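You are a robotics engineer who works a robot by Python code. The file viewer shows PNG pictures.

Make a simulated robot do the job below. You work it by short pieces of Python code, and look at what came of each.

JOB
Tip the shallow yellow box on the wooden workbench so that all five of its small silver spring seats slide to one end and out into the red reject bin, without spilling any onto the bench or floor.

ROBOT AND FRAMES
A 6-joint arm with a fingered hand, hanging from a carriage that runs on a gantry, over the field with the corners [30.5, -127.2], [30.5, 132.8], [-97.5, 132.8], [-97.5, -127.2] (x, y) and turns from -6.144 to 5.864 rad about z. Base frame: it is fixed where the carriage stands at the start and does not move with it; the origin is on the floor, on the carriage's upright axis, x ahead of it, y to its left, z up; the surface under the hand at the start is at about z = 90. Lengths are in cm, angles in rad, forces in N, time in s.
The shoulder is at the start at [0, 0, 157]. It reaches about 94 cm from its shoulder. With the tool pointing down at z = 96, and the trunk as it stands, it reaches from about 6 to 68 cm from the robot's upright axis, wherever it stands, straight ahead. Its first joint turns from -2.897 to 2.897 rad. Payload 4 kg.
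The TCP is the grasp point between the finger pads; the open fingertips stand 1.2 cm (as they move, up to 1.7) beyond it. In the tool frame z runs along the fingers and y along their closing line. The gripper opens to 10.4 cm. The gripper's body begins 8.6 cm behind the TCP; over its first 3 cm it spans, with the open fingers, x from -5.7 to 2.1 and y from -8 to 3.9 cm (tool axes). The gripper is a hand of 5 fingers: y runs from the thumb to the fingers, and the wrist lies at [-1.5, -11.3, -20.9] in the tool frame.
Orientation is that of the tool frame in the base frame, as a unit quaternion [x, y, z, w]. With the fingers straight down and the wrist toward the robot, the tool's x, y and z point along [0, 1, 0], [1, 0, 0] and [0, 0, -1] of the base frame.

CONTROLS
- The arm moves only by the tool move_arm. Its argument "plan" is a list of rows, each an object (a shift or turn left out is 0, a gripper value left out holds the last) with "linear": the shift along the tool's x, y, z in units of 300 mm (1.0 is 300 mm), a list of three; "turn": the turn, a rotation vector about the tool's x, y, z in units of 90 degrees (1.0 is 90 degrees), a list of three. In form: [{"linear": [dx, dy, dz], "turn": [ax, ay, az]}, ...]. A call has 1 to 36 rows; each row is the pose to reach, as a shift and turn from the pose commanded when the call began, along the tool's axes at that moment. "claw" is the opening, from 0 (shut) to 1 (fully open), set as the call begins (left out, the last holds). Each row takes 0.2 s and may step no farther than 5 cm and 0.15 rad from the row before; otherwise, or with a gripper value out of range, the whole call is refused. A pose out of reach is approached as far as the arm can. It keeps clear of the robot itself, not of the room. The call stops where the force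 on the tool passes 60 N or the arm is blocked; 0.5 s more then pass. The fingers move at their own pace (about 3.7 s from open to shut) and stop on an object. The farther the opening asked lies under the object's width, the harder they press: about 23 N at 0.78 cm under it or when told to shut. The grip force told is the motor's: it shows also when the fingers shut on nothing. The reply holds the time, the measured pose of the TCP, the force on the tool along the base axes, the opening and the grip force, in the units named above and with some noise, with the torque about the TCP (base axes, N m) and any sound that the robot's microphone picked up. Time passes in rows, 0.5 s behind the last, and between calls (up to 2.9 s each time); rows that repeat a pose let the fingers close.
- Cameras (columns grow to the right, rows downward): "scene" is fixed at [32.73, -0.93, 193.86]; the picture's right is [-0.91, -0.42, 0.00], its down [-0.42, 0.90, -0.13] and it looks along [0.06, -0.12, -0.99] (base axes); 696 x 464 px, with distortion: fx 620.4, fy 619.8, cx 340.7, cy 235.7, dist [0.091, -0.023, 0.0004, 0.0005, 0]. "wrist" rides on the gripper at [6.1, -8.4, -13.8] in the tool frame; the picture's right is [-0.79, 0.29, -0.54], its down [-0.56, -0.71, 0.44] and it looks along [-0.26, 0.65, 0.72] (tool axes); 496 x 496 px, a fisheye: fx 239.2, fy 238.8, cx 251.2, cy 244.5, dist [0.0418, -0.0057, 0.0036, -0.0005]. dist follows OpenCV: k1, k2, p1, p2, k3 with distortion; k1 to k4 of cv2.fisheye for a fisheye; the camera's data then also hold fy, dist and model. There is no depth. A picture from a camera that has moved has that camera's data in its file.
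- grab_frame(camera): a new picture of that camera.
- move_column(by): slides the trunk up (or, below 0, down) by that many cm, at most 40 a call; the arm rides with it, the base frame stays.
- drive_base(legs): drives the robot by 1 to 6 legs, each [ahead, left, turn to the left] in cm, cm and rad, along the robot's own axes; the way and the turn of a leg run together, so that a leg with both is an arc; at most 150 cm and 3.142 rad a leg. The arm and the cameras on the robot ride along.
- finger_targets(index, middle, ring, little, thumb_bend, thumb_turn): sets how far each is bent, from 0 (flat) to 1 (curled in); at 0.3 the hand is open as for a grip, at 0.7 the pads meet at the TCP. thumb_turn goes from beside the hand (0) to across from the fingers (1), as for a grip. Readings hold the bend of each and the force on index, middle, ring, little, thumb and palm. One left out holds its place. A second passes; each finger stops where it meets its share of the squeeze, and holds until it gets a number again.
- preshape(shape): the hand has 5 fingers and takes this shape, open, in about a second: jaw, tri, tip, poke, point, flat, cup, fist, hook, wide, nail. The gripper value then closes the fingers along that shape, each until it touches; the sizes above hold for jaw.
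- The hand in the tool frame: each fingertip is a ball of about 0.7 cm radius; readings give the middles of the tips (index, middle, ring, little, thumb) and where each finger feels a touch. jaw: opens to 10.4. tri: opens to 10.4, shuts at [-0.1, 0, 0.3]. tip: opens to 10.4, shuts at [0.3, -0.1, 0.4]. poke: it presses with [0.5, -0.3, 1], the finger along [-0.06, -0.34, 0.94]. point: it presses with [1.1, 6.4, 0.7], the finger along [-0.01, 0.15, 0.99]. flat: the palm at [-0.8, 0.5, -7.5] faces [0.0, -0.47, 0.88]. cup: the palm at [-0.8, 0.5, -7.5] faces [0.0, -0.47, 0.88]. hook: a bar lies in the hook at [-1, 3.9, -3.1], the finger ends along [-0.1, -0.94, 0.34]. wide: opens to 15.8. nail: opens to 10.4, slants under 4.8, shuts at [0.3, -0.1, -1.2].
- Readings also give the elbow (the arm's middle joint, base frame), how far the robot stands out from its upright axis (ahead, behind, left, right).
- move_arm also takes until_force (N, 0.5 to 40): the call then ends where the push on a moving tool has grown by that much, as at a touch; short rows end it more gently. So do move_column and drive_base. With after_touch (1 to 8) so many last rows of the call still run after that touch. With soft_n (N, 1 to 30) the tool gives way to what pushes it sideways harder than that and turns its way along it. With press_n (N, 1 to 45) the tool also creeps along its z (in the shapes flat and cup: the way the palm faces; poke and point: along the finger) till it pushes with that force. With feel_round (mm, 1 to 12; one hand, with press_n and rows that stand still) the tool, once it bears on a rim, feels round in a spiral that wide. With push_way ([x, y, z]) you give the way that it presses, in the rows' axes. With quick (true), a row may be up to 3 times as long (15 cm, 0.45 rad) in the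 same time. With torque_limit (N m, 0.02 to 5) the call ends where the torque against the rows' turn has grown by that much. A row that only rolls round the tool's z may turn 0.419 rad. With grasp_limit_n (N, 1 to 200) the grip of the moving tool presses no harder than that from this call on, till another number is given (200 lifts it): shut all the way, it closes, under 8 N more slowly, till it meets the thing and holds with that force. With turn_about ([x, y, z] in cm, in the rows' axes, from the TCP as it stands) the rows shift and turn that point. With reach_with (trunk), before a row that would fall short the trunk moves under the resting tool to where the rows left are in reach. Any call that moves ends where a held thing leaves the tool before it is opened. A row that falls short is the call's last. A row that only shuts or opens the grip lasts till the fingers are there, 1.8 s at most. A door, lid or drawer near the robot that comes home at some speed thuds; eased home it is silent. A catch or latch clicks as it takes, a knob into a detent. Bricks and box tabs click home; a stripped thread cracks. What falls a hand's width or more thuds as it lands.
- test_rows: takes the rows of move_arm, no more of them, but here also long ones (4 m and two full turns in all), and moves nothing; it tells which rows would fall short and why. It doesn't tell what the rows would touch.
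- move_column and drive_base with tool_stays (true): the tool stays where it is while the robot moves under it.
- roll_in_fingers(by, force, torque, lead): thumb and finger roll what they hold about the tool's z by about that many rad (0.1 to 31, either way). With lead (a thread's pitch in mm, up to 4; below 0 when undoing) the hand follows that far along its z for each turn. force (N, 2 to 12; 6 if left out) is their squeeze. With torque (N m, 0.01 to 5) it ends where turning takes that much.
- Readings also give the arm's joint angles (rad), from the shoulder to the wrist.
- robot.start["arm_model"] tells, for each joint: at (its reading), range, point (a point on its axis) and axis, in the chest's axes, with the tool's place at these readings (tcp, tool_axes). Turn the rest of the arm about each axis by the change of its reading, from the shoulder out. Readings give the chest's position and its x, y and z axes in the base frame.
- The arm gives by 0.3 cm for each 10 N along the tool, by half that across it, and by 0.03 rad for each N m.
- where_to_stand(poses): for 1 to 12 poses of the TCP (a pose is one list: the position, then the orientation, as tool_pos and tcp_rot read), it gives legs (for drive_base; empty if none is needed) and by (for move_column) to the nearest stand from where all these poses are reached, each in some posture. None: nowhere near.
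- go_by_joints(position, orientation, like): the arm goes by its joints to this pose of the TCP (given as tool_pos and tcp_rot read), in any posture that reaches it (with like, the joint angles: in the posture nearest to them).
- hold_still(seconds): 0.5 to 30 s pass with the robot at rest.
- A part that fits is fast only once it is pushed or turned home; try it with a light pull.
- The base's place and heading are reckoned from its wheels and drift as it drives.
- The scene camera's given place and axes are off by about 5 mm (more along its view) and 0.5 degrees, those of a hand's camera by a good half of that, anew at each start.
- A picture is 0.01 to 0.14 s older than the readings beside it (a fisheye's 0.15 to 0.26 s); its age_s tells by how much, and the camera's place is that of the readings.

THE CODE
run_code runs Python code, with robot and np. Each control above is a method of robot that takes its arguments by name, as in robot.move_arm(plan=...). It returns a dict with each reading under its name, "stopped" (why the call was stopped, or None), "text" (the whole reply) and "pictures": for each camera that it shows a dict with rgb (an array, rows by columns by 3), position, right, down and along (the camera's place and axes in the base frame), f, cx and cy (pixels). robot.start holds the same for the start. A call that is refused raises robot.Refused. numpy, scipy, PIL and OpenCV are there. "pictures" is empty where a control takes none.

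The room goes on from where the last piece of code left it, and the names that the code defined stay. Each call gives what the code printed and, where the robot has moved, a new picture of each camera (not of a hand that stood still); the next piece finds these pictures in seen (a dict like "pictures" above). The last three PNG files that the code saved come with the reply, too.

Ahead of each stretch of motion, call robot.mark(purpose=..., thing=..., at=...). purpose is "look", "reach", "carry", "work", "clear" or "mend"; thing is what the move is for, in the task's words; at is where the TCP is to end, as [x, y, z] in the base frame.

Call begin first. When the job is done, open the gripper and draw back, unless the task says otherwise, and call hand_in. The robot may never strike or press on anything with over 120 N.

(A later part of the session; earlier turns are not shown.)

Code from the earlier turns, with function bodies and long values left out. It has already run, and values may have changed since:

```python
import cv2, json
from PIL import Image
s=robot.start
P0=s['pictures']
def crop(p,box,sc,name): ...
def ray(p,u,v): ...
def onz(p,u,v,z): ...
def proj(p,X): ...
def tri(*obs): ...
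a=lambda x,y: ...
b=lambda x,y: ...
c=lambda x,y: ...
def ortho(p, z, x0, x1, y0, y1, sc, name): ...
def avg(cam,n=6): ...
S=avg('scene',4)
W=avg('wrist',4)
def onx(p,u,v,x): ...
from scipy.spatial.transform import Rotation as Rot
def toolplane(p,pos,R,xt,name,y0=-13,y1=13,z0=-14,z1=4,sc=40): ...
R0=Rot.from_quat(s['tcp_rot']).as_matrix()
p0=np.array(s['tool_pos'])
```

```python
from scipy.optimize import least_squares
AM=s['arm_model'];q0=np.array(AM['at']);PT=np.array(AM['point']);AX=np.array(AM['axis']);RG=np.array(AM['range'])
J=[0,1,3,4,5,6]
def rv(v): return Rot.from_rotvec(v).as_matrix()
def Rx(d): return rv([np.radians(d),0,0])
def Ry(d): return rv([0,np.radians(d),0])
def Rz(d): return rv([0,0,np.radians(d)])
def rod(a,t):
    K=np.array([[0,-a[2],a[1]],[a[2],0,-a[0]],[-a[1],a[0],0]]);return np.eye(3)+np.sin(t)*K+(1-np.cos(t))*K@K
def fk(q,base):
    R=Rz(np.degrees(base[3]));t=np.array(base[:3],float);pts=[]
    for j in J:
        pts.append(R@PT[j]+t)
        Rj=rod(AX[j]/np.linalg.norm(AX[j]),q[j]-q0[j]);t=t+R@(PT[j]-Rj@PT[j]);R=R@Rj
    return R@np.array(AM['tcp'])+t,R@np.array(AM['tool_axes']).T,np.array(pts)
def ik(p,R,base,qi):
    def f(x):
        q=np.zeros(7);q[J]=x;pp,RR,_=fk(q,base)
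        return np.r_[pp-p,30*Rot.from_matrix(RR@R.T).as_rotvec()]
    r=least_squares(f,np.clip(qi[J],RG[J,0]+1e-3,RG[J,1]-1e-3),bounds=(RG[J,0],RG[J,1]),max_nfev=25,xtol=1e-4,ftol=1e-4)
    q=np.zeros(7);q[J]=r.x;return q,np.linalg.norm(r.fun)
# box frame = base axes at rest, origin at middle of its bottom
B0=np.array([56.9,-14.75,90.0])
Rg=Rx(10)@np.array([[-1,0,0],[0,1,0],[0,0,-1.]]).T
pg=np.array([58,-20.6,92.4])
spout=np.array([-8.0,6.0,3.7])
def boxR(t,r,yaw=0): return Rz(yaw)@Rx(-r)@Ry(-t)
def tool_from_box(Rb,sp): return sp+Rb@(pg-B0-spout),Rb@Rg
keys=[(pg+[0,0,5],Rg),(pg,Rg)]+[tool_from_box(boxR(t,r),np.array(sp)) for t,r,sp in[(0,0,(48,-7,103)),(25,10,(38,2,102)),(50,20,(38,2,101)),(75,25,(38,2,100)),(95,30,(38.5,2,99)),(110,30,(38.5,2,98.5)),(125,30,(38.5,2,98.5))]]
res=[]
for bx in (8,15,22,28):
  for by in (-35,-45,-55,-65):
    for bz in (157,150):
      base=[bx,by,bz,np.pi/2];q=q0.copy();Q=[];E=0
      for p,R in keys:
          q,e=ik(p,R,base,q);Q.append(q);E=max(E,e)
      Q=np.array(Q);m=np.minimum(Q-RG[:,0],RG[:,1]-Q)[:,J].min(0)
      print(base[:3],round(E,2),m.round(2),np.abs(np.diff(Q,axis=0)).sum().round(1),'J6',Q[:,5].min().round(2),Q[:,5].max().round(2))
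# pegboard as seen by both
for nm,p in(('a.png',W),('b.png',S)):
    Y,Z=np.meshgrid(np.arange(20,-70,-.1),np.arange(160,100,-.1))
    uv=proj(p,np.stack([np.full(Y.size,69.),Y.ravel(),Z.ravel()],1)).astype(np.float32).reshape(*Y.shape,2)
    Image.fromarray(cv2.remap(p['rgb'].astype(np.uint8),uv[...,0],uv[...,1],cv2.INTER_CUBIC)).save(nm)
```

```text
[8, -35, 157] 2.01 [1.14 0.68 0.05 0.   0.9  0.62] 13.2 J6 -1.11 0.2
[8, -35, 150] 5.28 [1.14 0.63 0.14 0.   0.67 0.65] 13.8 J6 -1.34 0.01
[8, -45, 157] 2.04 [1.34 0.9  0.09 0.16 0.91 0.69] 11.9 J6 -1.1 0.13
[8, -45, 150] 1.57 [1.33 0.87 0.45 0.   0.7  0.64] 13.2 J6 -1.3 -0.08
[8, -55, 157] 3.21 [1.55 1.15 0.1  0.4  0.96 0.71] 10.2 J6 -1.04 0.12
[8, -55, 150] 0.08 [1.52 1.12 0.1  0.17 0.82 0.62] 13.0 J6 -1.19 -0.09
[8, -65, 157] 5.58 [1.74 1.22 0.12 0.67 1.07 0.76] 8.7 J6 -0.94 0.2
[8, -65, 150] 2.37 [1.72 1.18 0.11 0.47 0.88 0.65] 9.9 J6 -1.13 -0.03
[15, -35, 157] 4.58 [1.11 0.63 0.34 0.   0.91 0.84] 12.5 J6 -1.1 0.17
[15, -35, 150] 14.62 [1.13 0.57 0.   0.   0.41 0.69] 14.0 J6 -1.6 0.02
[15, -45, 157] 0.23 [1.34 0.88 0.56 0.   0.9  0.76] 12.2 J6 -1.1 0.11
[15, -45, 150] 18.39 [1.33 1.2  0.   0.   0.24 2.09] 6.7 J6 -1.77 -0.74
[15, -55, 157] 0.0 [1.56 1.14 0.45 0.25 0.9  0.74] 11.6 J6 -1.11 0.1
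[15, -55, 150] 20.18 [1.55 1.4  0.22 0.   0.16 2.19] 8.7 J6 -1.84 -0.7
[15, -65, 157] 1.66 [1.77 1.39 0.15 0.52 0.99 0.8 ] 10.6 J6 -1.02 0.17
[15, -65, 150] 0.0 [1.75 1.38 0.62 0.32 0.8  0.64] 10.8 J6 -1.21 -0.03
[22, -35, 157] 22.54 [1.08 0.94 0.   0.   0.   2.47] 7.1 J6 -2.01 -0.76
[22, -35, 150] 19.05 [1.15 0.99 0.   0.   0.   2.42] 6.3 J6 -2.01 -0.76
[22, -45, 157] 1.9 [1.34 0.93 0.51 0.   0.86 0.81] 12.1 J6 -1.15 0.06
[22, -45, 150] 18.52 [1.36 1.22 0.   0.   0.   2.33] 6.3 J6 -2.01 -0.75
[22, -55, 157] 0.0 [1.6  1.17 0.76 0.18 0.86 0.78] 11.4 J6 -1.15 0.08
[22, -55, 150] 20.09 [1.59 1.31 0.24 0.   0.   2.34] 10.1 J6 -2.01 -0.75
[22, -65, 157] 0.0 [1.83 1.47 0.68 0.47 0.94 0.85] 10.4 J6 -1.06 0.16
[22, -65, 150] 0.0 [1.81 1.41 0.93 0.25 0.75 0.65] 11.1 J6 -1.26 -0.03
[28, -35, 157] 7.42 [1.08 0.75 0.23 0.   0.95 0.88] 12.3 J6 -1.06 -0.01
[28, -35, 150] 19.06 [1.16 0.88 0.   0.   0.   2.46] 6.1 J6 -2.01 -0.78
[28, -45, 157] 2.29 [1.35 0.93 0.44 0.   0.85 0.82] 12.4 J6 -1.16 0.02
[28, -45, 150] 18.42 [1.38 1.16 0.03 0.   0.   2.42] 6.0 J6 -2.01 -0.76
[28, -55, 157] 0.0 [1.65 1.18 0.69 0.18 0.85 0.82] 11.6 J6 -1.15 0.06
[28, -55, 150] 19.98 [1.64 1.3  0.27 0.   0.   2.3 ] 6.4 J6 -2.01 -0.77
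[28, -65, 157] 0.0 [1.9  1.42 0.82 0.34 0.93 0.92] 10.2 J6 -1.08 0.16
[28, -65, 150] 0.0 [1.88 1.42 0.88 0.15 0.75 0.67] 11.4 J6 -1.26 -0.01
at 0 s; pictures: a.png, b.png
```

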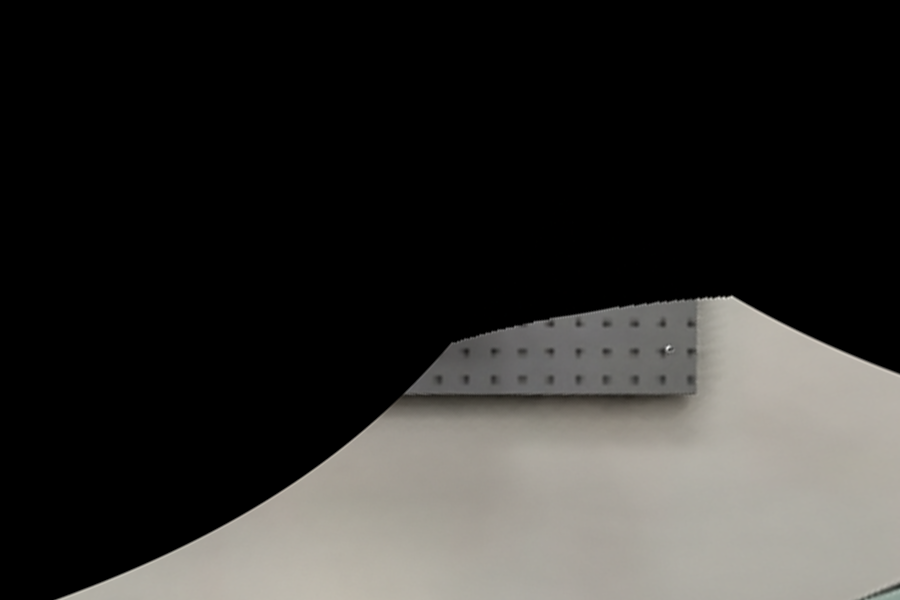

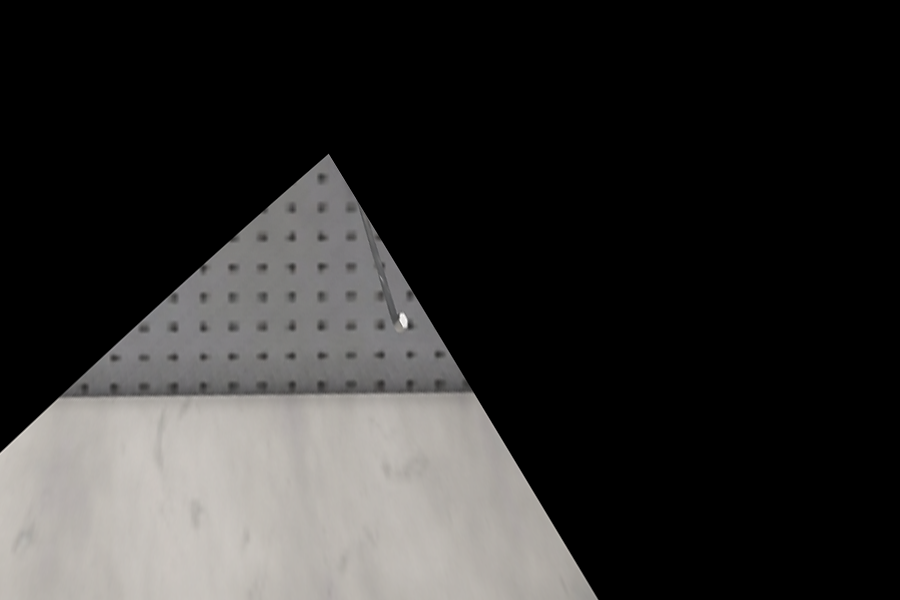

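```python
print('card',tri((S,486,219),(W,130,385)),tri((S,527,238),(W,94,466)))
print('tray corner',tri((S,356,312.5),(W,30.5,129)))
print('sponge',tri((S,370,157),(W,241,207)))
print('inkpad',tri((S,476,200),(W,172,371)))
for base in([22,-62,157,np.pi/2],[24,-60,157,np.pi/2]):
  q=q0.copy()
  for p,R in keys:
    q,e=ik(p,R,base,q);pts=fk(q,base)[2]
    print(p.round(1),q[J].round(2),round(e,2),'elb',pts[2].round(0),'J5',pts[3].round(0),'J6',pts[4].round(0),'cam',(p+R@[6.1,-8.4,-13.8]).round(0))
crop(S,(430,200,550,320),7,'a.png');crop(W,(0,280,200,496),4,'b.png')
help(robot.drive_base)
```

```text
card (array([ 18.13, -26.37,  91.81]), [0.22, 0.22]) (array([  9.91, -27.  ,  88.46]), [0.05, 0.05])
tray corner (array([31.24, -3.22, 92.62]), [0.28, 0.28])
sponge (array([ 39.74, -27.62,  92.93]), [0.18, 0.18])
inkpad (array([ 20.77, -28.72,  91.95]), [0.28, 0.28])
[ 58.  -20.6  97.4] [ 1.1   0.38  1.06 -1.   -0.69 -0.15] 0.0 elb [ 37. -54. 123.] J5 [ 59. -43. 117.] J6 [ 60. -35. 116.] cam [ 52. -31. 110.]
[ 58.  -20.6  92.4] [ 1.08  0.42  0.82 -0.87 -0.56 -0.35] 0.0 elb [ 39. -53. 124.] J5 [ 58. -43. 113.] J6 [ 60. -35. 111.] cam [ 52. -31. 105.]
[ 57.1 -18.8 101.7] [ 1.06  0.38  1.21 -1.08 -0.76  0.03] 0.0 elb [ 37. -54. 123.] J5 [ 59. -41. 120.] J6 [ 59. -34. 120.] cam [ 51. -30. 114.]
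[ 46.8  -9.2 106.7] [ 0.41  0.25  1.59  0.05 -1.1  -0.68] 0.0 elb [ 27. -50. 121.] J5 [ 37. -28. 124.] J6 [ 40. -21. 127.] cam [ 36. -18. 117.]
[ 44.8  -7.  110.8] [ 0.07  0.37  1.5   0.94 -0.93 -1.61] 0.0 elb [ 23. -45. 123.] J5 [ 25. -20. 127.] J6 [ 32. -16. 128.] cam [ 32. -16. 117.]
[ 41.6  -5.2 112.7] [-0.1   0.36  1.39  1.04 -0.59 -1.88] 0.0 elb [ 20. -45. 123.] J5 [ 18. -21. 124.] J6 [ 24. -16. 125.] cam [ 28. -16. 115.]
[ 39.   -3.7 112.9] [-0.18  0.34  1.27  0.99 -0.34 -2.04] 0.0 elb [ 19. -46. 123.] J5 [ 15. -22. 120.] J6 [ 20. -17. 120.] cam [ 27. -16. 112.]
[ 36.6  -3.8 112.2] [-0.22  0.27  1.2   0.92 -0.11 -2.1 ] 0.0 elb [ 19. -49. 122.] J5 [ 14. -25. 116.] J6 [ 19. -19. 115.] cam [ 27. -18. 109.]
[ 34.3  -4.2 111.5] [-0.24  0.22  1.12  0.84  0.13 -2.18] 0.0 elb [ 19. -50. 121.] J5 [ 14. -28. 112.] J6 [ 18. -22. 111.] cam [ 28. -19. 107.]
[ 58.  -20.6  97.4] [ 1.12  0.3   1.19 -1.06 -0.71 -0.1 ] 0.0 elb [ 37. -54. 122.] J5 [ 59. -43. 116.] J6 [ 60. -35. 116.] cam [ 52. -31. 110.]
[ 58.  -20.6  92.4] [ 1.11  0.32  0.97 -0.92 -0.61 -0.3 ] 0.0 elb [ 38. -53. 123.] J5 [ 58. -43. 112.] J6 [ 60. -35. 111.] cam [ 52. -31. 105.]
[ 57.1 -18.8 101.7] [ 1.08  0.3   1.33 -1.14 -0.78  0.08] 0.0 elb [ 37. -53. 122.] J5 [ 59. -41. 120.] J6 [ 59. -34. 120.] cam [ 51. -30. 114.]
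[ 46.8  -9.2 106.7] [ 0.37  0.18  1.69  0.1  -1.12 -0.71] 0.0 elb [ 28. -50. 121.] J5 [ 37. -27. 124.] J6 [ 40. -21. 127.] cam [ 36. -18. 117.]
[ 44.8  -7.  110.8] [ 0.02  0.32  1.58  1.04 -0.93 -1.67] 0.0 elb [ 24. -45. 123.] J5 [ 25. -20. 127.] J6 [ 32. -16. 128.] cam [ 32. -16. 117.]
[ 41.6  -5.2 112.7] [-0.16  0.32  1.46  1.11 -0.59 -1.92] 0.0 elb [ 22. -45. 122.] J5 [ 18. -20. 124.] J6 [ 24. -16. 125.] cam [ 28. -16. 115.]
[ 39.   -3.7 112.9] [-0.24  0.29  1.34  1.06 -0.35 -2.06] 0.0 elb [ 21. -46. 122.] J5 [ 15. -22. 120.] J6 [ 20. -17. 120.] cam [ 27. -16. 112.]
[ 36.6  -3.8 112.2] [-0.29  0.23  1.26  0.99 -0.12 -2.11] 0.0 elb [ 20. -48. 121.] J5 [ 14. -25. 116.] J6 [ 19. -19. 115.] cam [ 27. -18. 109.]
[ 34.3  -4.2 111.5] [-0.31  0.18  1.18  0.91  0.11 -2.18] 0.0 elb [ 21. -50. 121.] J5 [ 14. -28. 112.] J6 [ 18. -22. 111.] cam [ 28. -19. 107.]
Help on function call in module __main__:

call(**given)
at 0 s; pictures: a.png, b.png
```

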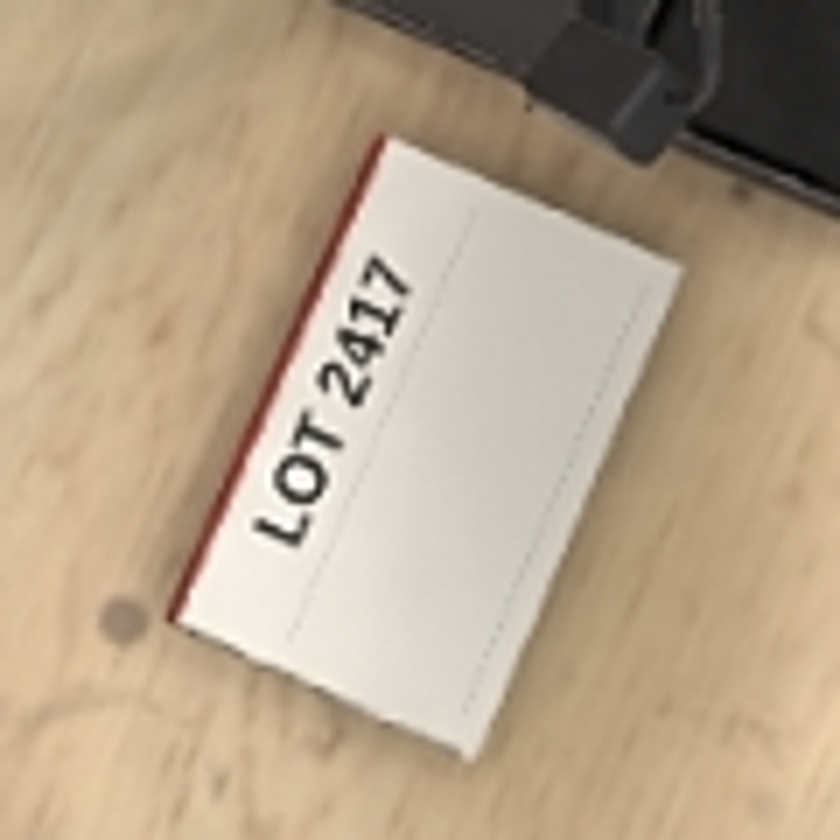

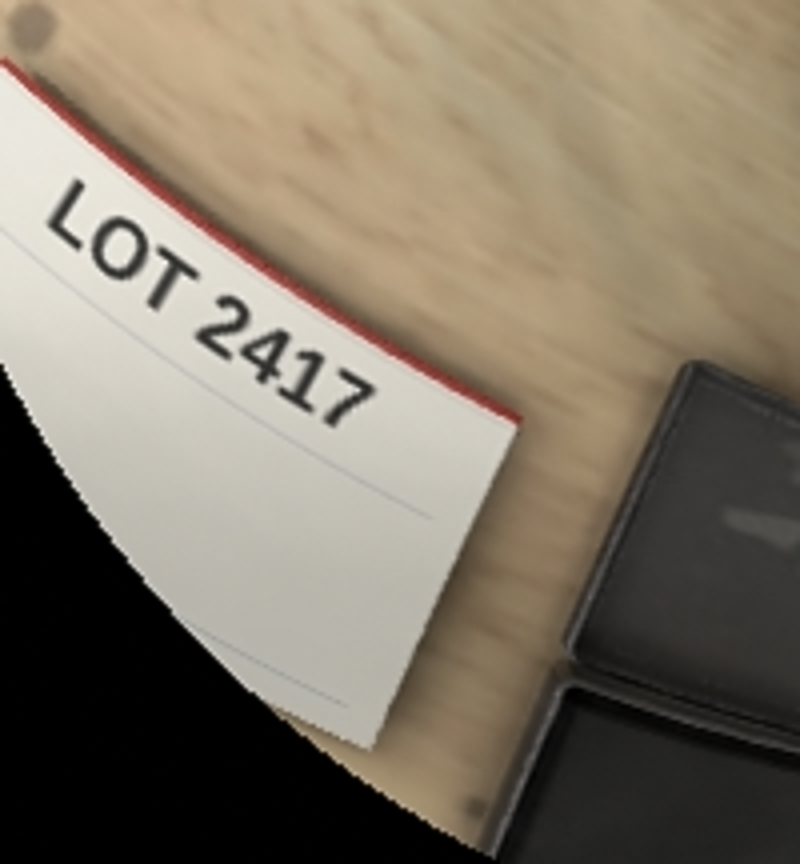

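```python
th=np.pi/2
d=np.array([23,-60.5])-np.array([0.06,0.2])
leg=(th/2)/np.sin(th/2)*(Rz(-45)[:2,:2]@d)
print(leg)
robot.mark(purpose='reach',thing='shallow yellow box',at=[58,-20.6,92.4])
r=robot.drive_base(legs=[[float(leg[0]),float(leg[1]),float(th)]])
print(r['text'])
```

```text
[-29.65663465 -65.69070239]
t: 4.2
tool_pos: [52.38, -31.22, 98.03]
tcp_rot: [-0.01, 1.0, 0.0, 0.001]
contact_force: [-0.2, 0.2, -0.4]
wrist_torque: [0.0, 0.03, -0.02]
width: 10.38
gripper_force: 0.0
shape: jaw
bend: [0.3, 0.3, 0.3, 0.3, 0.3, 0.98]
finger forces: [0.0, 0.1, 0.0, 0.0, 0.0, 0.1]
fingertips: [[1.09, 5.83, 0.28], [-1.07, 5.92, 0.43], [-3.12, 5.92, 0.03], [-5.55, 5.48, -1.82], [0.0, -5.87, 0.18]]
joint angles: [1.321, 0.133, 0.0, 1.538, -1.454, -0.944, 0.166]
elbow: [31.28, -56.86, 120.0]
trunk travel left (down, up): [-52.0, 7.8]
robot x, y, heading: [22.73, -58.9, 1.591]
stands out: [35.0, 9.4, 9.4, 37.2]
chest position: [22.89, -59.15, 157.02]
chest axes: [[-0.0196, 0.9998, 0.0002], [-0.9998, -0.0196, -0.0002], [-0.0002, -0.0002, 1.0]]
cut short: leg 1
at 4 s; pictures: scene, wrist
```

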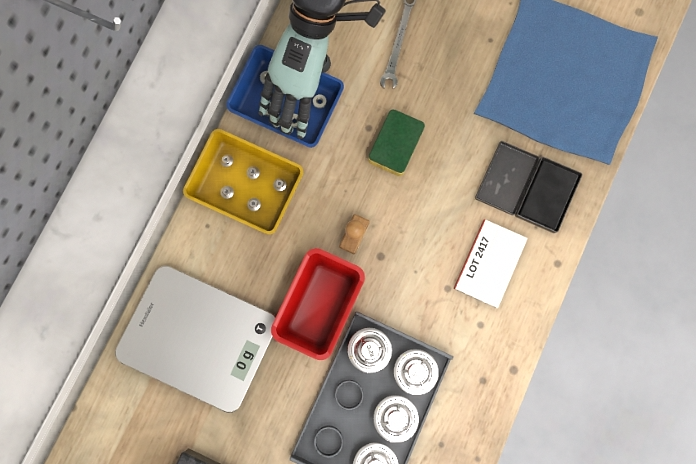

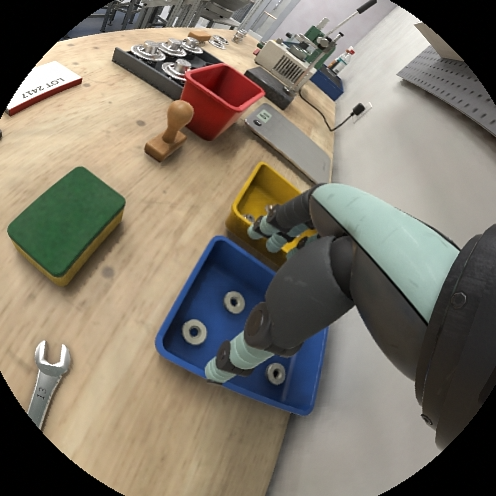

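```python
W0,S0=W,S
W1=avg('wrist',4);S1=avg('scene',4)
def rrect(cx,cy,hx,hy,rad,z,n=6):
    pts=[]
    for sx,sy,a0 in((1,1,0),(-1,1,90),(-1,-1,180),(1,-1,270)):
        for a_ in np.radians(np.linspace(a0,a0+90,n)):
            pts.append([cx+sx*(hx-rad)+rad*np.cos(a_),cy+sy*(hy-rad)+rad*np.sin(a_),z])
    pts=np.array(pts+[pts[0]]);out=[]
    for A,B in zip(pts[:-1],pts[1:]):
        m=max(1,int(np.linalg.norm(B-A)/.4));out+=[A+(B-A)*i/m for i in range(m)]
    return np.array(out)
YR=rrect(56.9,-14.75,8.4,6.4,1.2,93.7);BL=rrect(56.95,-30.8,8.4,6.4,1.2,93.7)
RO=rrect(37.0,-1.8,5.05,7.8,2,97.7);RI=rrect(37.0,-1.8,4.25,7.0,1.3,97.7)
def over(p,curves,box,sc,name,dots=()):
    im=np.array(Image.fromarray(np.asarray(p['rgb']).astype(np.uint8)).crop(box).resize(((box[2]-box[0])*sc,(box[3]-box[1])*sc),Image.BICUBIC))
    for C in curves:
        for u,v in (proj(p,C)+.5-box[:2])*sc-.5: cv2.circle(im,(int(round(u)),int(round(v))),1,(0,255,255),-1)
    for C in dots:
        for u,v in (proj(p,C)+.5-box[:2])*sc-.5: cv2.circle(im,(int(round(u)),int(round(v))),4,(255,0,255),-1)
    Image.fromarray(im).save(name)
def pose(r): return np.array(r['tool_pos'],float),Rot.from_quat(r['tcp_rot']).as_matrix()
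def tips(r):
    p,R=pose(r);return np.array(r['fingertips'])@R.T+p
over(W1,[YR,BL,RO,RI],(130,40,350,280),5,'a.png',[tips(r)])
over(W0,[YR,BL,RO,RI],(0,20,340,260),4,'b.png',[tips(s)])
over(S1,[YR,BL],(180,20,360,240),5,'c.png',[tips(r)])
```

```text
at 4 s; pictures: a.png, b.png, c.png
```

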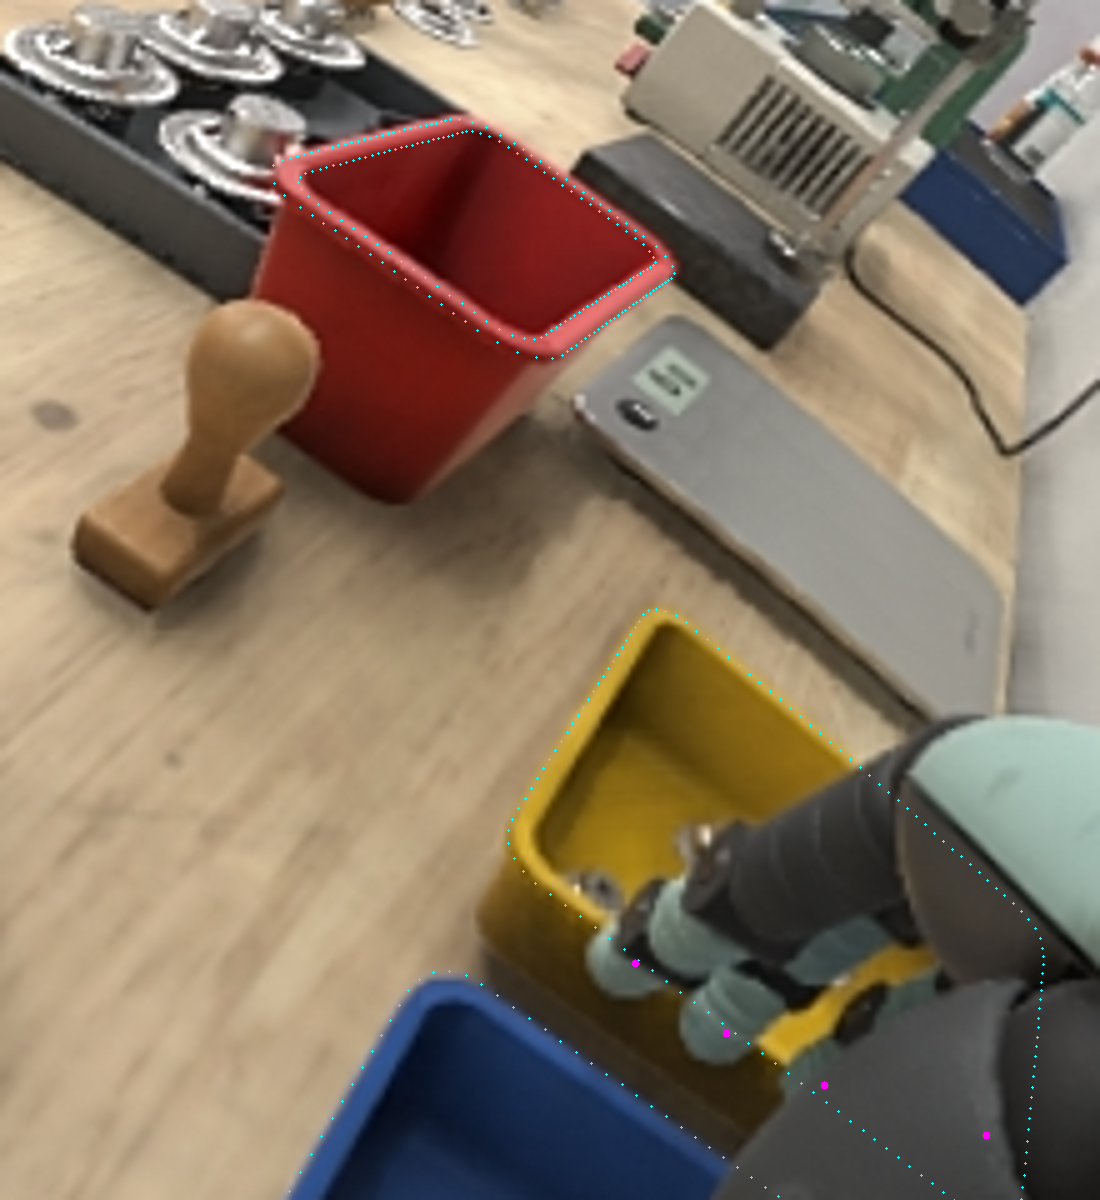

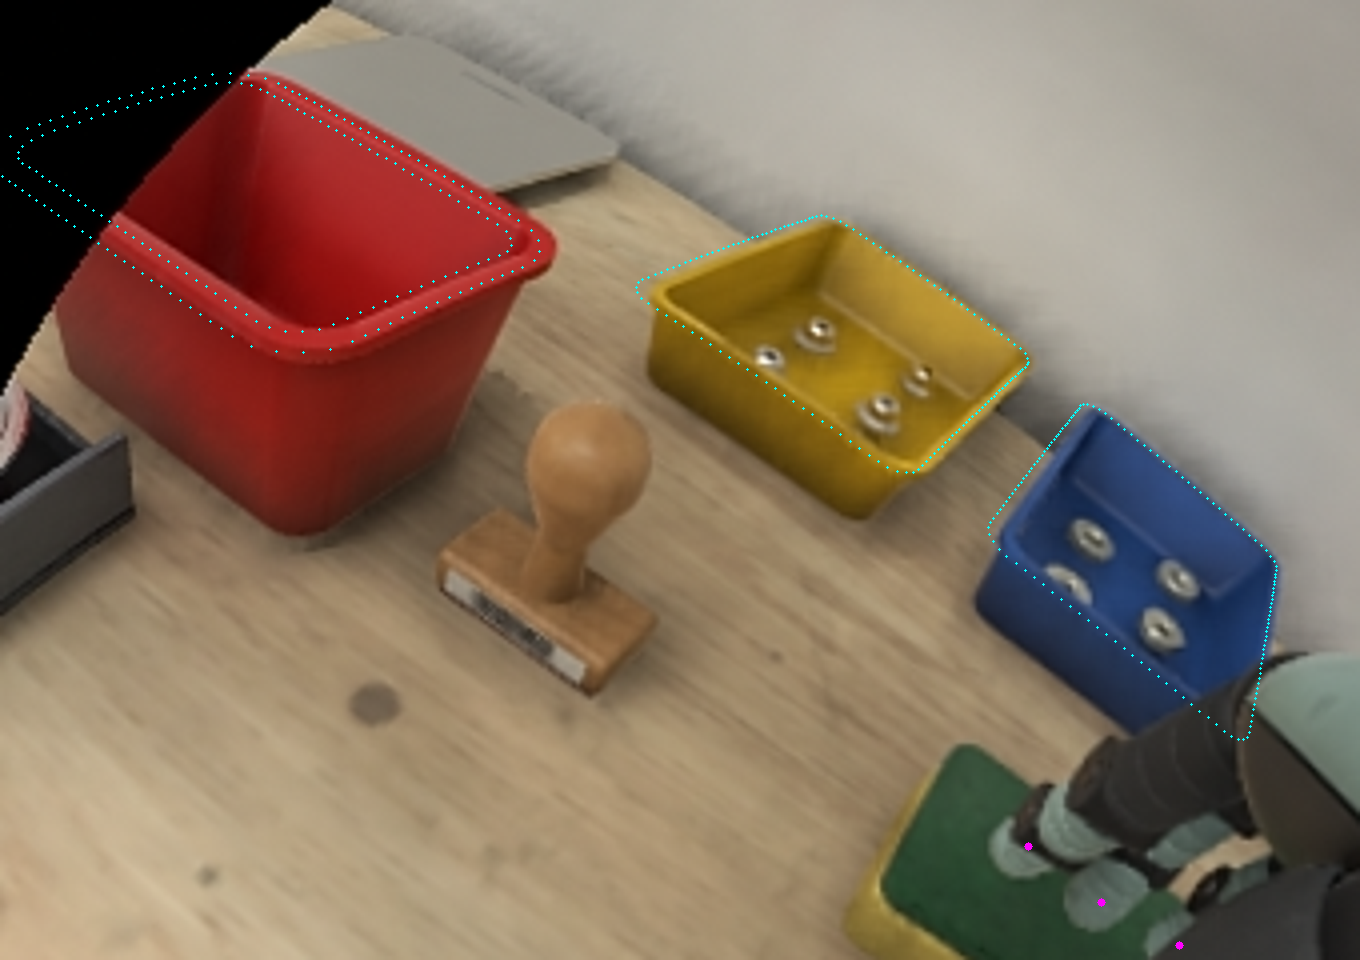

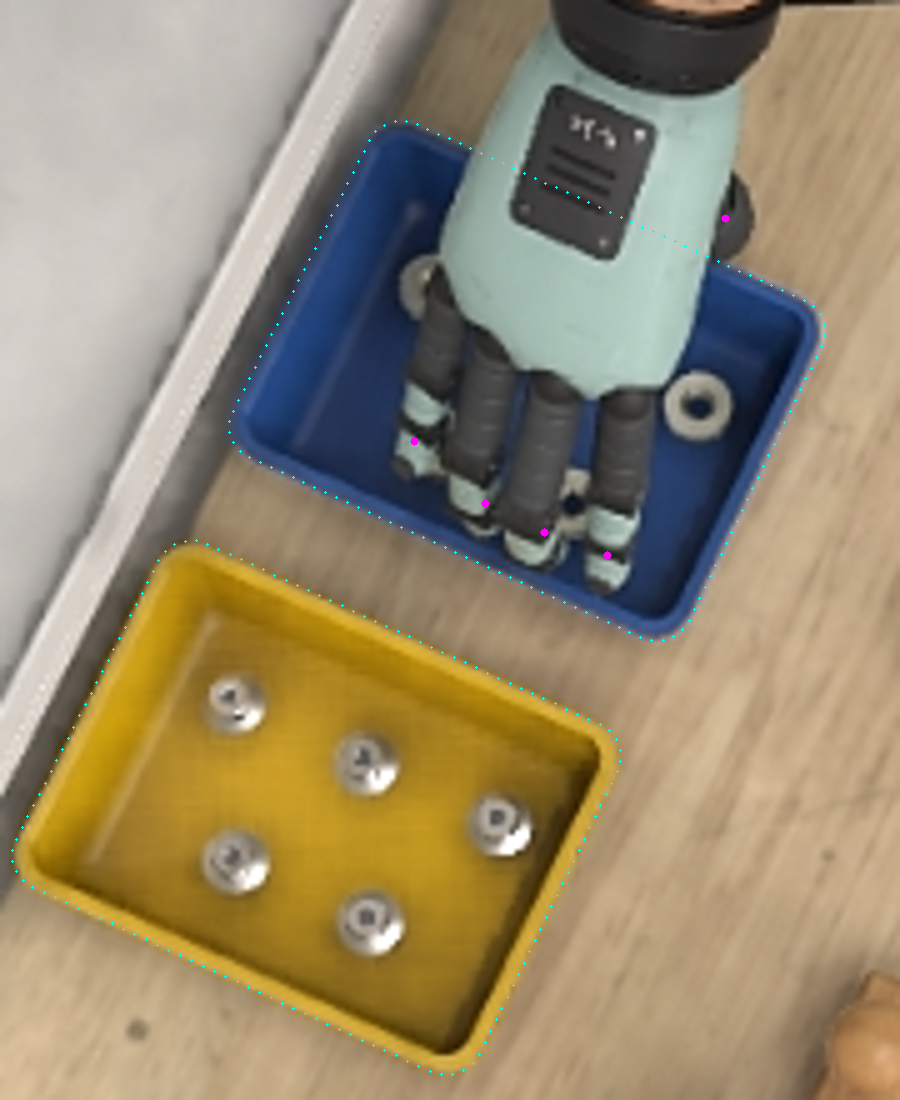

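```python
from scipy.spatial.transform import Slerp, RotationSpline
from scipy.interpolate import CubicSpline, PchipInterpolator
cmd=list(pose(r))
def rows_of(poses):
    p,R=cmd
    return [{'linear':[float(x) for x in R.T@(pp-p)/30],'turn':[float(x) for x in Rot.from_matrix(R.T@RR).as_rotvec()/(np.pi/2)]} for pp,RR in poses]
def ease(n): 
    u=np.arange(1,n+1)/n;return u*u*(3-2*u)
def line(p1,R1,n,start=None):
    p,R=start or cmd;w=Rot.from_matrix(R1@R.T).as_rotvec()
    return [(p+(np.array(p1)-p)*u,rv(w*u)@R) for u in ease(n)]
def go(poses,**kw):
    global r
    r=robot.move_arm(plan=rows_of(poses),**kw)
    if r['stopped']: cmd[:]=pose(r)
    else: cmd[:]=poses[-1]
    p,R=pose(r)
    print(r['text']);print('stopped',r['stopped'],'err',(p-poses[-1][0]).round(2),np.degrees(Rot.from_matrix(R@poses[-1][1].T).as_rotvec()).round(1))
    return r
path=line([57.8,-21.0,96.6],Rg,14)
print(robot.test_rows(plan=rows_of(path))['text'])
go(path,claw=2.4/10.4);
```

```text
every row is in reach
fingertips at the last pose, as now bent (base frame): [[56.7, -15.2, 97.4], [58.8, -15.1, 97.3], [60.9, -15.2, 97.7], [63.3, -15.9, 99.4], [57.8, -26.8, 95.4]]
t: 7.3
tool_pos: [57.8, -21.01, 96.78]
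tcp_rot: [-0.001, 0.996, 0.084, -0.003]
contact_force: [-0.3, -0.4, -0.5]
wrist_torque: [0.01, -0.01, 0.0]
width: 2.3
gripper_force: 0.1
shape: jaw
bend: [0.61, 0.61, 0.61, 0.61, 0.61, 1.0]
finger forces: [0.0, 0.0, 0.0, 0.0, 0.0, 0.0]
fingertips: [[0.73, 1.99, 0.4], [-0.97, 1.96, 0.39], [-2.68, 1.92, 0.0], [-4.69, 2.01, -1.19], [0.06, -2.02, 0.29]]
joint angles: [1.178, 0.314, 0.0, 1.143, -1.072, -0.709, -0.133]
elbow: [36.82, -53.06, 122.41]
joints allow a turn about the tool's z of: [2.967, -0.698]
trunk travel left (down, up): [-52.0, 7.8]
robot x, y, heading: [22.73, -58.92, 1.591]
stands out: [42.7, 9.4, 9.4, 41.9]
chest position: [22.87, -59.18, 157.02]
chest axes: [[-0.0194, 0.9998, 0.0], [-0.9998, -0.0194, 0.0], [0.0, 0.0, 1.0]]
stopped None err [ 0.   -0.01  0.18] [-0.4  0.3  0.1]
at 7 s; pictures: scene, wrist
```

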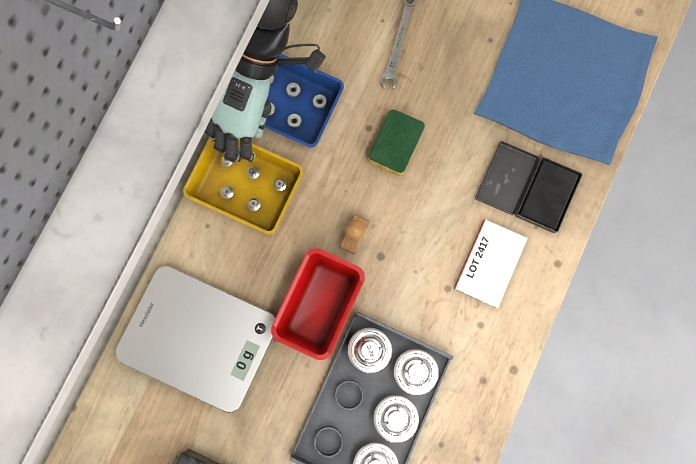

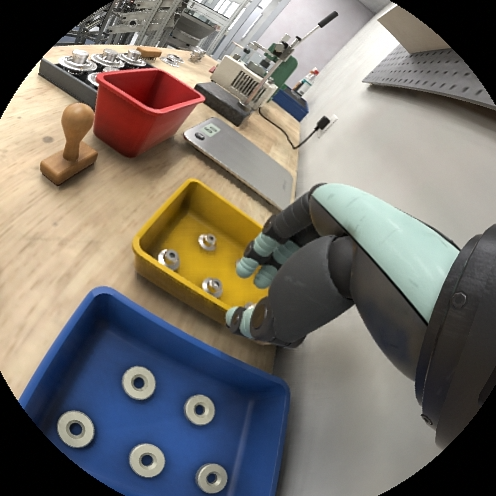

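```python
W2=avg('wrist',4);S2=avg('scene',4);r2=r
crop(W2,(340,0,496,130),7,'a.png');crop(W1,(370,0,496,140),7,'b.png')
over(W2,[YR,BL,RO,RI],(80,160,320,400),5,'c.png',[tips(r)])
print('peg corner',tri((W1,397,75),(W2,362,81)))
for x in (65,66,67,68,69,70): print(x,onx(S0,165,0,x),onx(W0,453,117,x),onx(W1,397,75,x),onx(W2,362,81,x),onx(W2,450,101,x))
```

```text
peg corner (array([ 64.01,  41.71, 119.92]), [0.05, 0.05])
65 [ 65.  -24.4 128.7] [ 65.  -47.5 120.1] [ 65.   46.5 120.4] [ 65.   47.4 120.8] [ 65.   -3.7 119.7]
66 [ 66.  -25.2 126.7] [ 66.  -48.1 120.2] [ 66.   51.1 120.8] [ 66.   53.4 121.7] [ 66.   -1.5 120.6]
67 [ 67.  -25.9 124.7] [ 67.  -48.6 120.4] [ 67.   55.7 121.3] [ 67.   59.4 122.6] [ 67.    0.6 121.4]
68 [ 68.  -26.6 122.7] [ 68.  -49.1 120.6] [ 68.   60.3 121.7] [ 68.   65.4 123.5] [ 68.    2.7 122.2]
69 [ 69.  -27.4 120.6] [ 69.  -49.6 120.8] [ 69.   65.  122.2] [ 69.   71.4 124.4] [ 69.    4.8 123. ]
70 [ 70.  -28.1 118.6] [ 70.  -50.1 121. ] [ 70.   69.6 122.6] [ 70.   77.4 125.3] [ 70.    7.  123.8]
at 7 s; pictures: a.png, b.png, c.png
```

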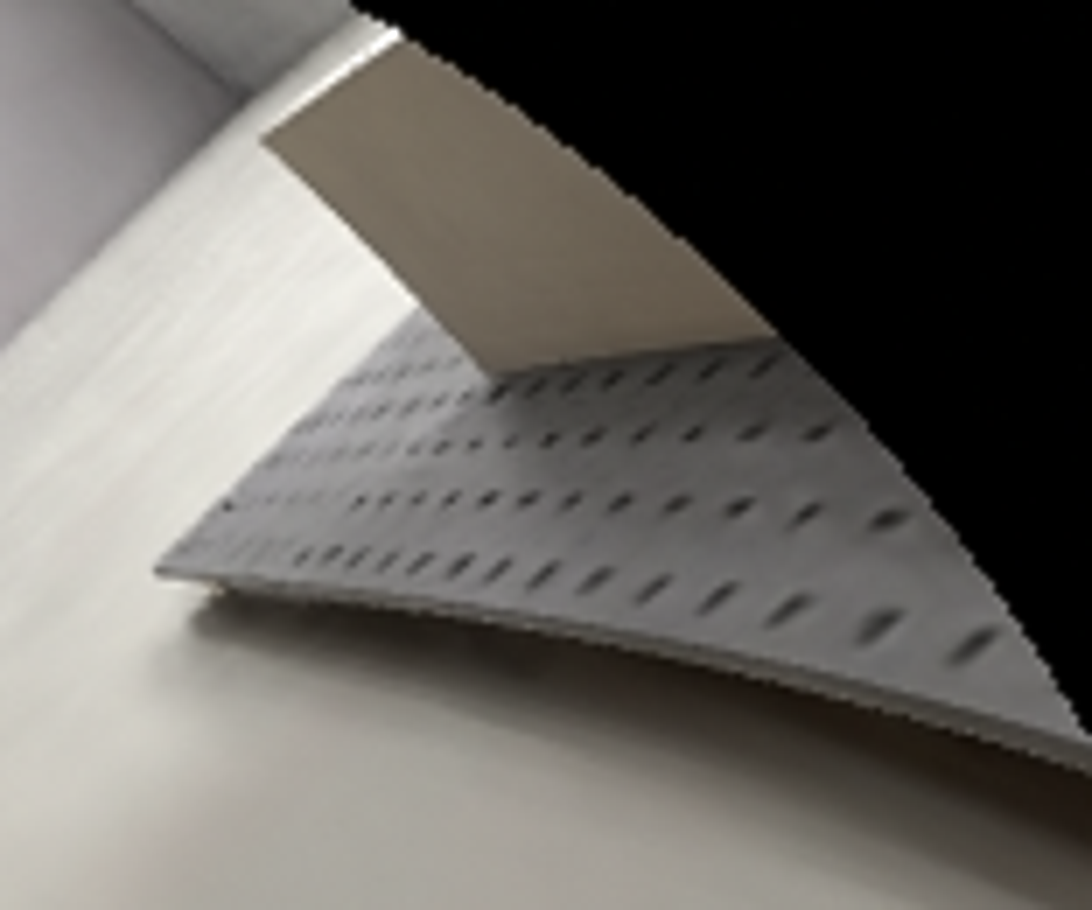

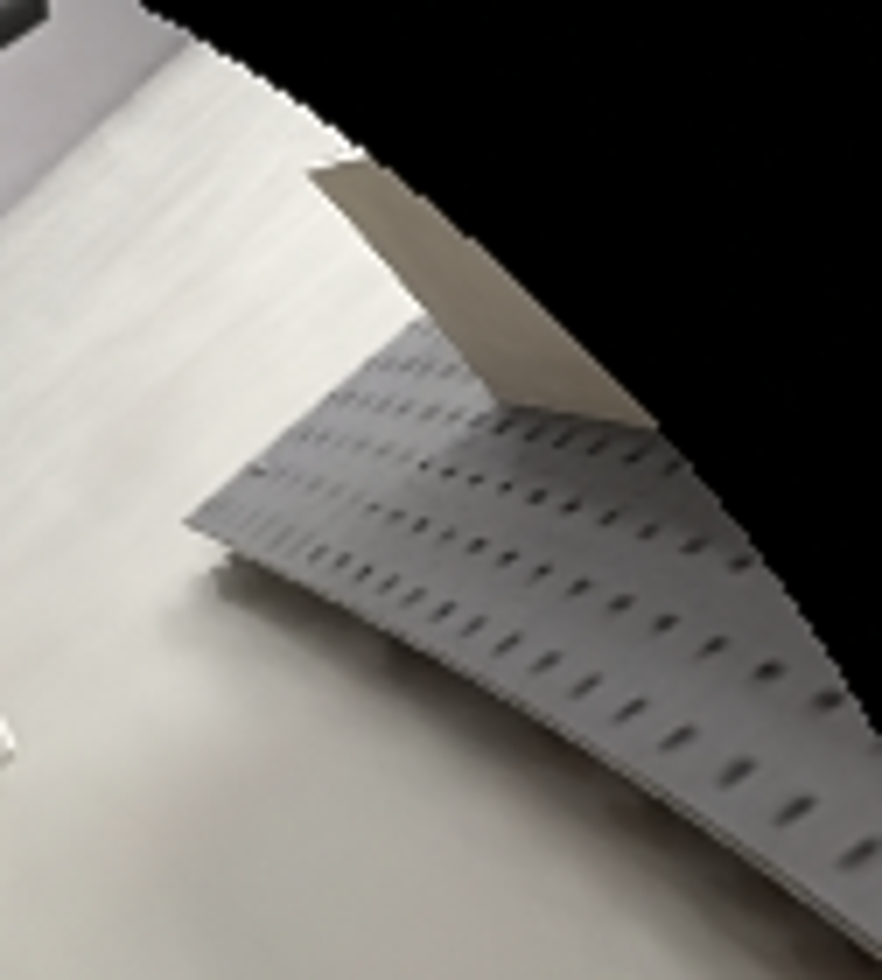

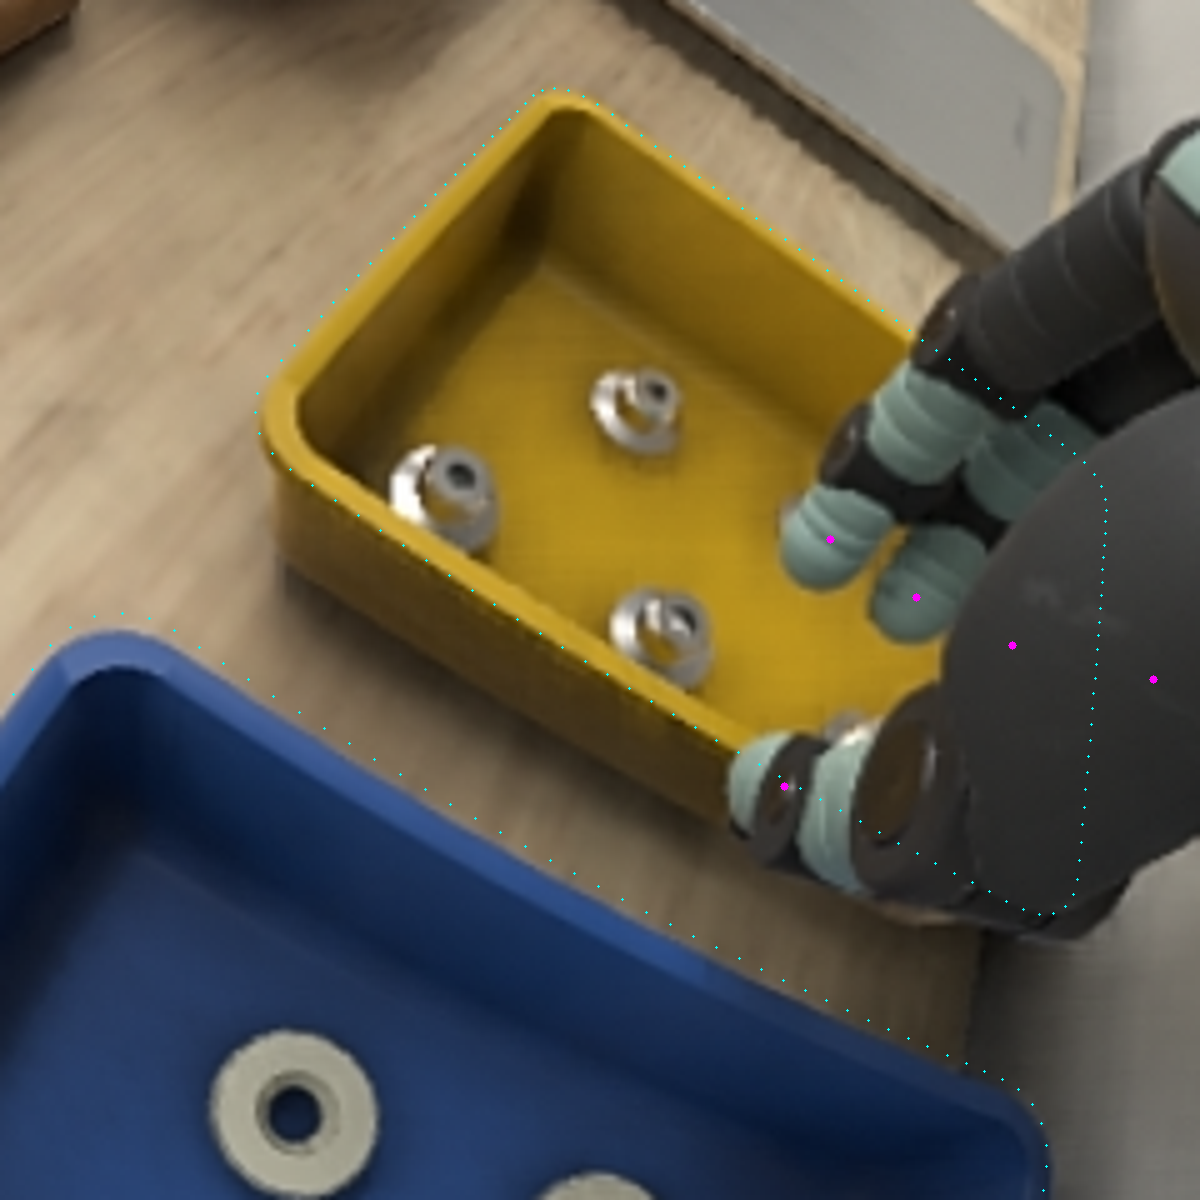

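```python
A=lambda x,y:(W2,340+(x+.5)/7-.5,(y+.5)/7-.5)
Bq=lambda x,y:(W1,370+(x+.5)/7-.5,(y+.5)/7-.5)
print('shelf front',tri(A(260,141),Bq(307,175)),'back',tri(A(490,373),Bq(505,405)),'peg',tri(A(155,570),Bq(183,522)))
print('scene shelf',onz(S0,278,0,131),onz(S0,50,464,131),onz(S0,165,0,131))
print('bench back edge',onz(W2,274,362,90),onz(W2,296,170,90),onz(W1,270,480,90))
C=lambda x,y:(W2,80+(x+.5)/5-.5,160+(y+.5)/5-.5)
D=lambda x,y:(W1,130+(x+.5)/5-.5,40+(y+.5)/5-.5)
E=lambda x,y:(W0,(x+.5)/4-.5,20+(y+.5)/4-.5)
print('seat a',tri(C(655,388),E(768,355)),tri(C(655,388),a(585,655)))
print('seat b',tri(C(678,620),E(884,403)),tri(C(678,620),a(578,430)))
print('seat c',tri(C(460,474),a(765,513)))
for z in (93.5,93.7,93.9):
    print(z,'inner right rim',[onz(*C(*u),z).round(2)[:2] for u in((330,465),(550,615),(735,740))],'W0',onz(*E(965,415),z).round(2)[:2])
    print('   inner left rim',[onz(*C(*u),z).round(2)[:2] for u in((620,130),(900,345))],'W1',onz(*D(760,712),z).round(2)[:2],'W0',onz(*E(750,256),z).round(2)[:2])
    print('   inner near rim',[onz(*C(*u),z).round(2)[:2] for u in((310,378),(545,122))])
    print('   blue outer/inner',[onz(*C(*u),z).round(2)[:2] for u in((300,725),(700,955),(300,768),(700,988))])
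print('floor corner',onz(*C(540,255),90.2),'outer bottom right wall',onz(*C(300,570),90.1),onz(*C(720,820),90.1))
toolplane(W2,*pose(r),0.6,'a.png',y0=-9,y1=9,z0=-12,z1=4,sc=50)
```

```text
shelf front (array([ 54.36,  25.84, 130.23]), [0.1, 0.1]) back (array([ 64.03,  24.71, 130.01]), [0.0, 0.0]) peg (array([ 64.29,  44.51, 120.17]), [0.22, 0.22])
scene shelf [ 53.12330083 -28.78684651 131.        ] [ 52.07444239  22.83342073 131.        ] [ 63.86544435 -23.61443547 131.        ]
bench back edge [ 66.11183893 -21.50290337  90.        ] [65.6772508  29.31421461 90.        ] [ 65.97403638 -44.82079589  90.        ]
seat a (array([ 54.37, -12.66,  91.34]), [0.09, 0.09]) (array([ 54.36, -12.34,  91.16]), [0.06, 0.06])
seat b (array([ 56.88, -17.55,  91.21]), [0.05, 0.05]) (array([ 56.96, -17.27,  90.94]), [0.03, 0.03])
seat c (array([ 51.92, -17.31,  91.13]), [0.0, 0.0])
93.5 inner right rim [array([ 50.13, -20.52]), array([ 54.27, -20.62]), array([ 57.9 , -20.83])] W0 [ 55.92 -20.88]
   inner left rim [array([50.47, -8.37]), array([58.72, -8.8 ])] W1 [53.04 -9.35] W0 [56.64 -9.15]
   inner near rim [array([ 49.01, -19.33]), array([49.08, -9.83])]
   blue outer/inner [array([ 51.86, -24.46]), array([ 58.43, -24.54]), array([ 52.15, -25.01]), array([ 58.58, -25.02])]
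93.7 inner right rim [array([ 50.15, -20.67]), array([ 54.24, -20.76]), array([ 57.82, -20.97])] W0 [ 55.52 -20.91]
   inner left rim [array([50.49, -8.67]), array([58.63, -9.1 ])] W1 [52.97 -9.68] W0 [56.23 -9.32]
   inner near rim [array([ 49.05, -19.49]), array([ 49.11, -10.12])]
   blue outer/inner [array([ 51.86, -24.56]), array([ 58.35, -24.63]), array([ 52.14, -25.09]), array([ 58.5, -25.1])]
93.9 inner right rim [array([ 50.17, -20.81]), array([ 54.21, -20.91]), array([ 57.74, -21.11])] W0 [ 55.11 -20.95]
   inner left rim [array([50.51, -8.98]), array([58.54, -9.4 ])] W1 [ 52.89 -10.01] W0 [55.82 -9.48]
   inner near rim [array([ 49.08, -19.65]), array([ 49.15, -10.4 ])]
   blue outer/inner [array([ 51.86, -24.65]), array([ 58.26, -24.72]), array([ 52.14, -25.18]), array([ 58.41, -25.19])]
floor corner [50.59979885 -9.73286724 90.2       ] outer bottom right wall [ 50.43756866 -20.3437604   90.1       ] [ 59.46557241 -20.24925856  90.1       ]
at 7 s; pictures: a.png
```

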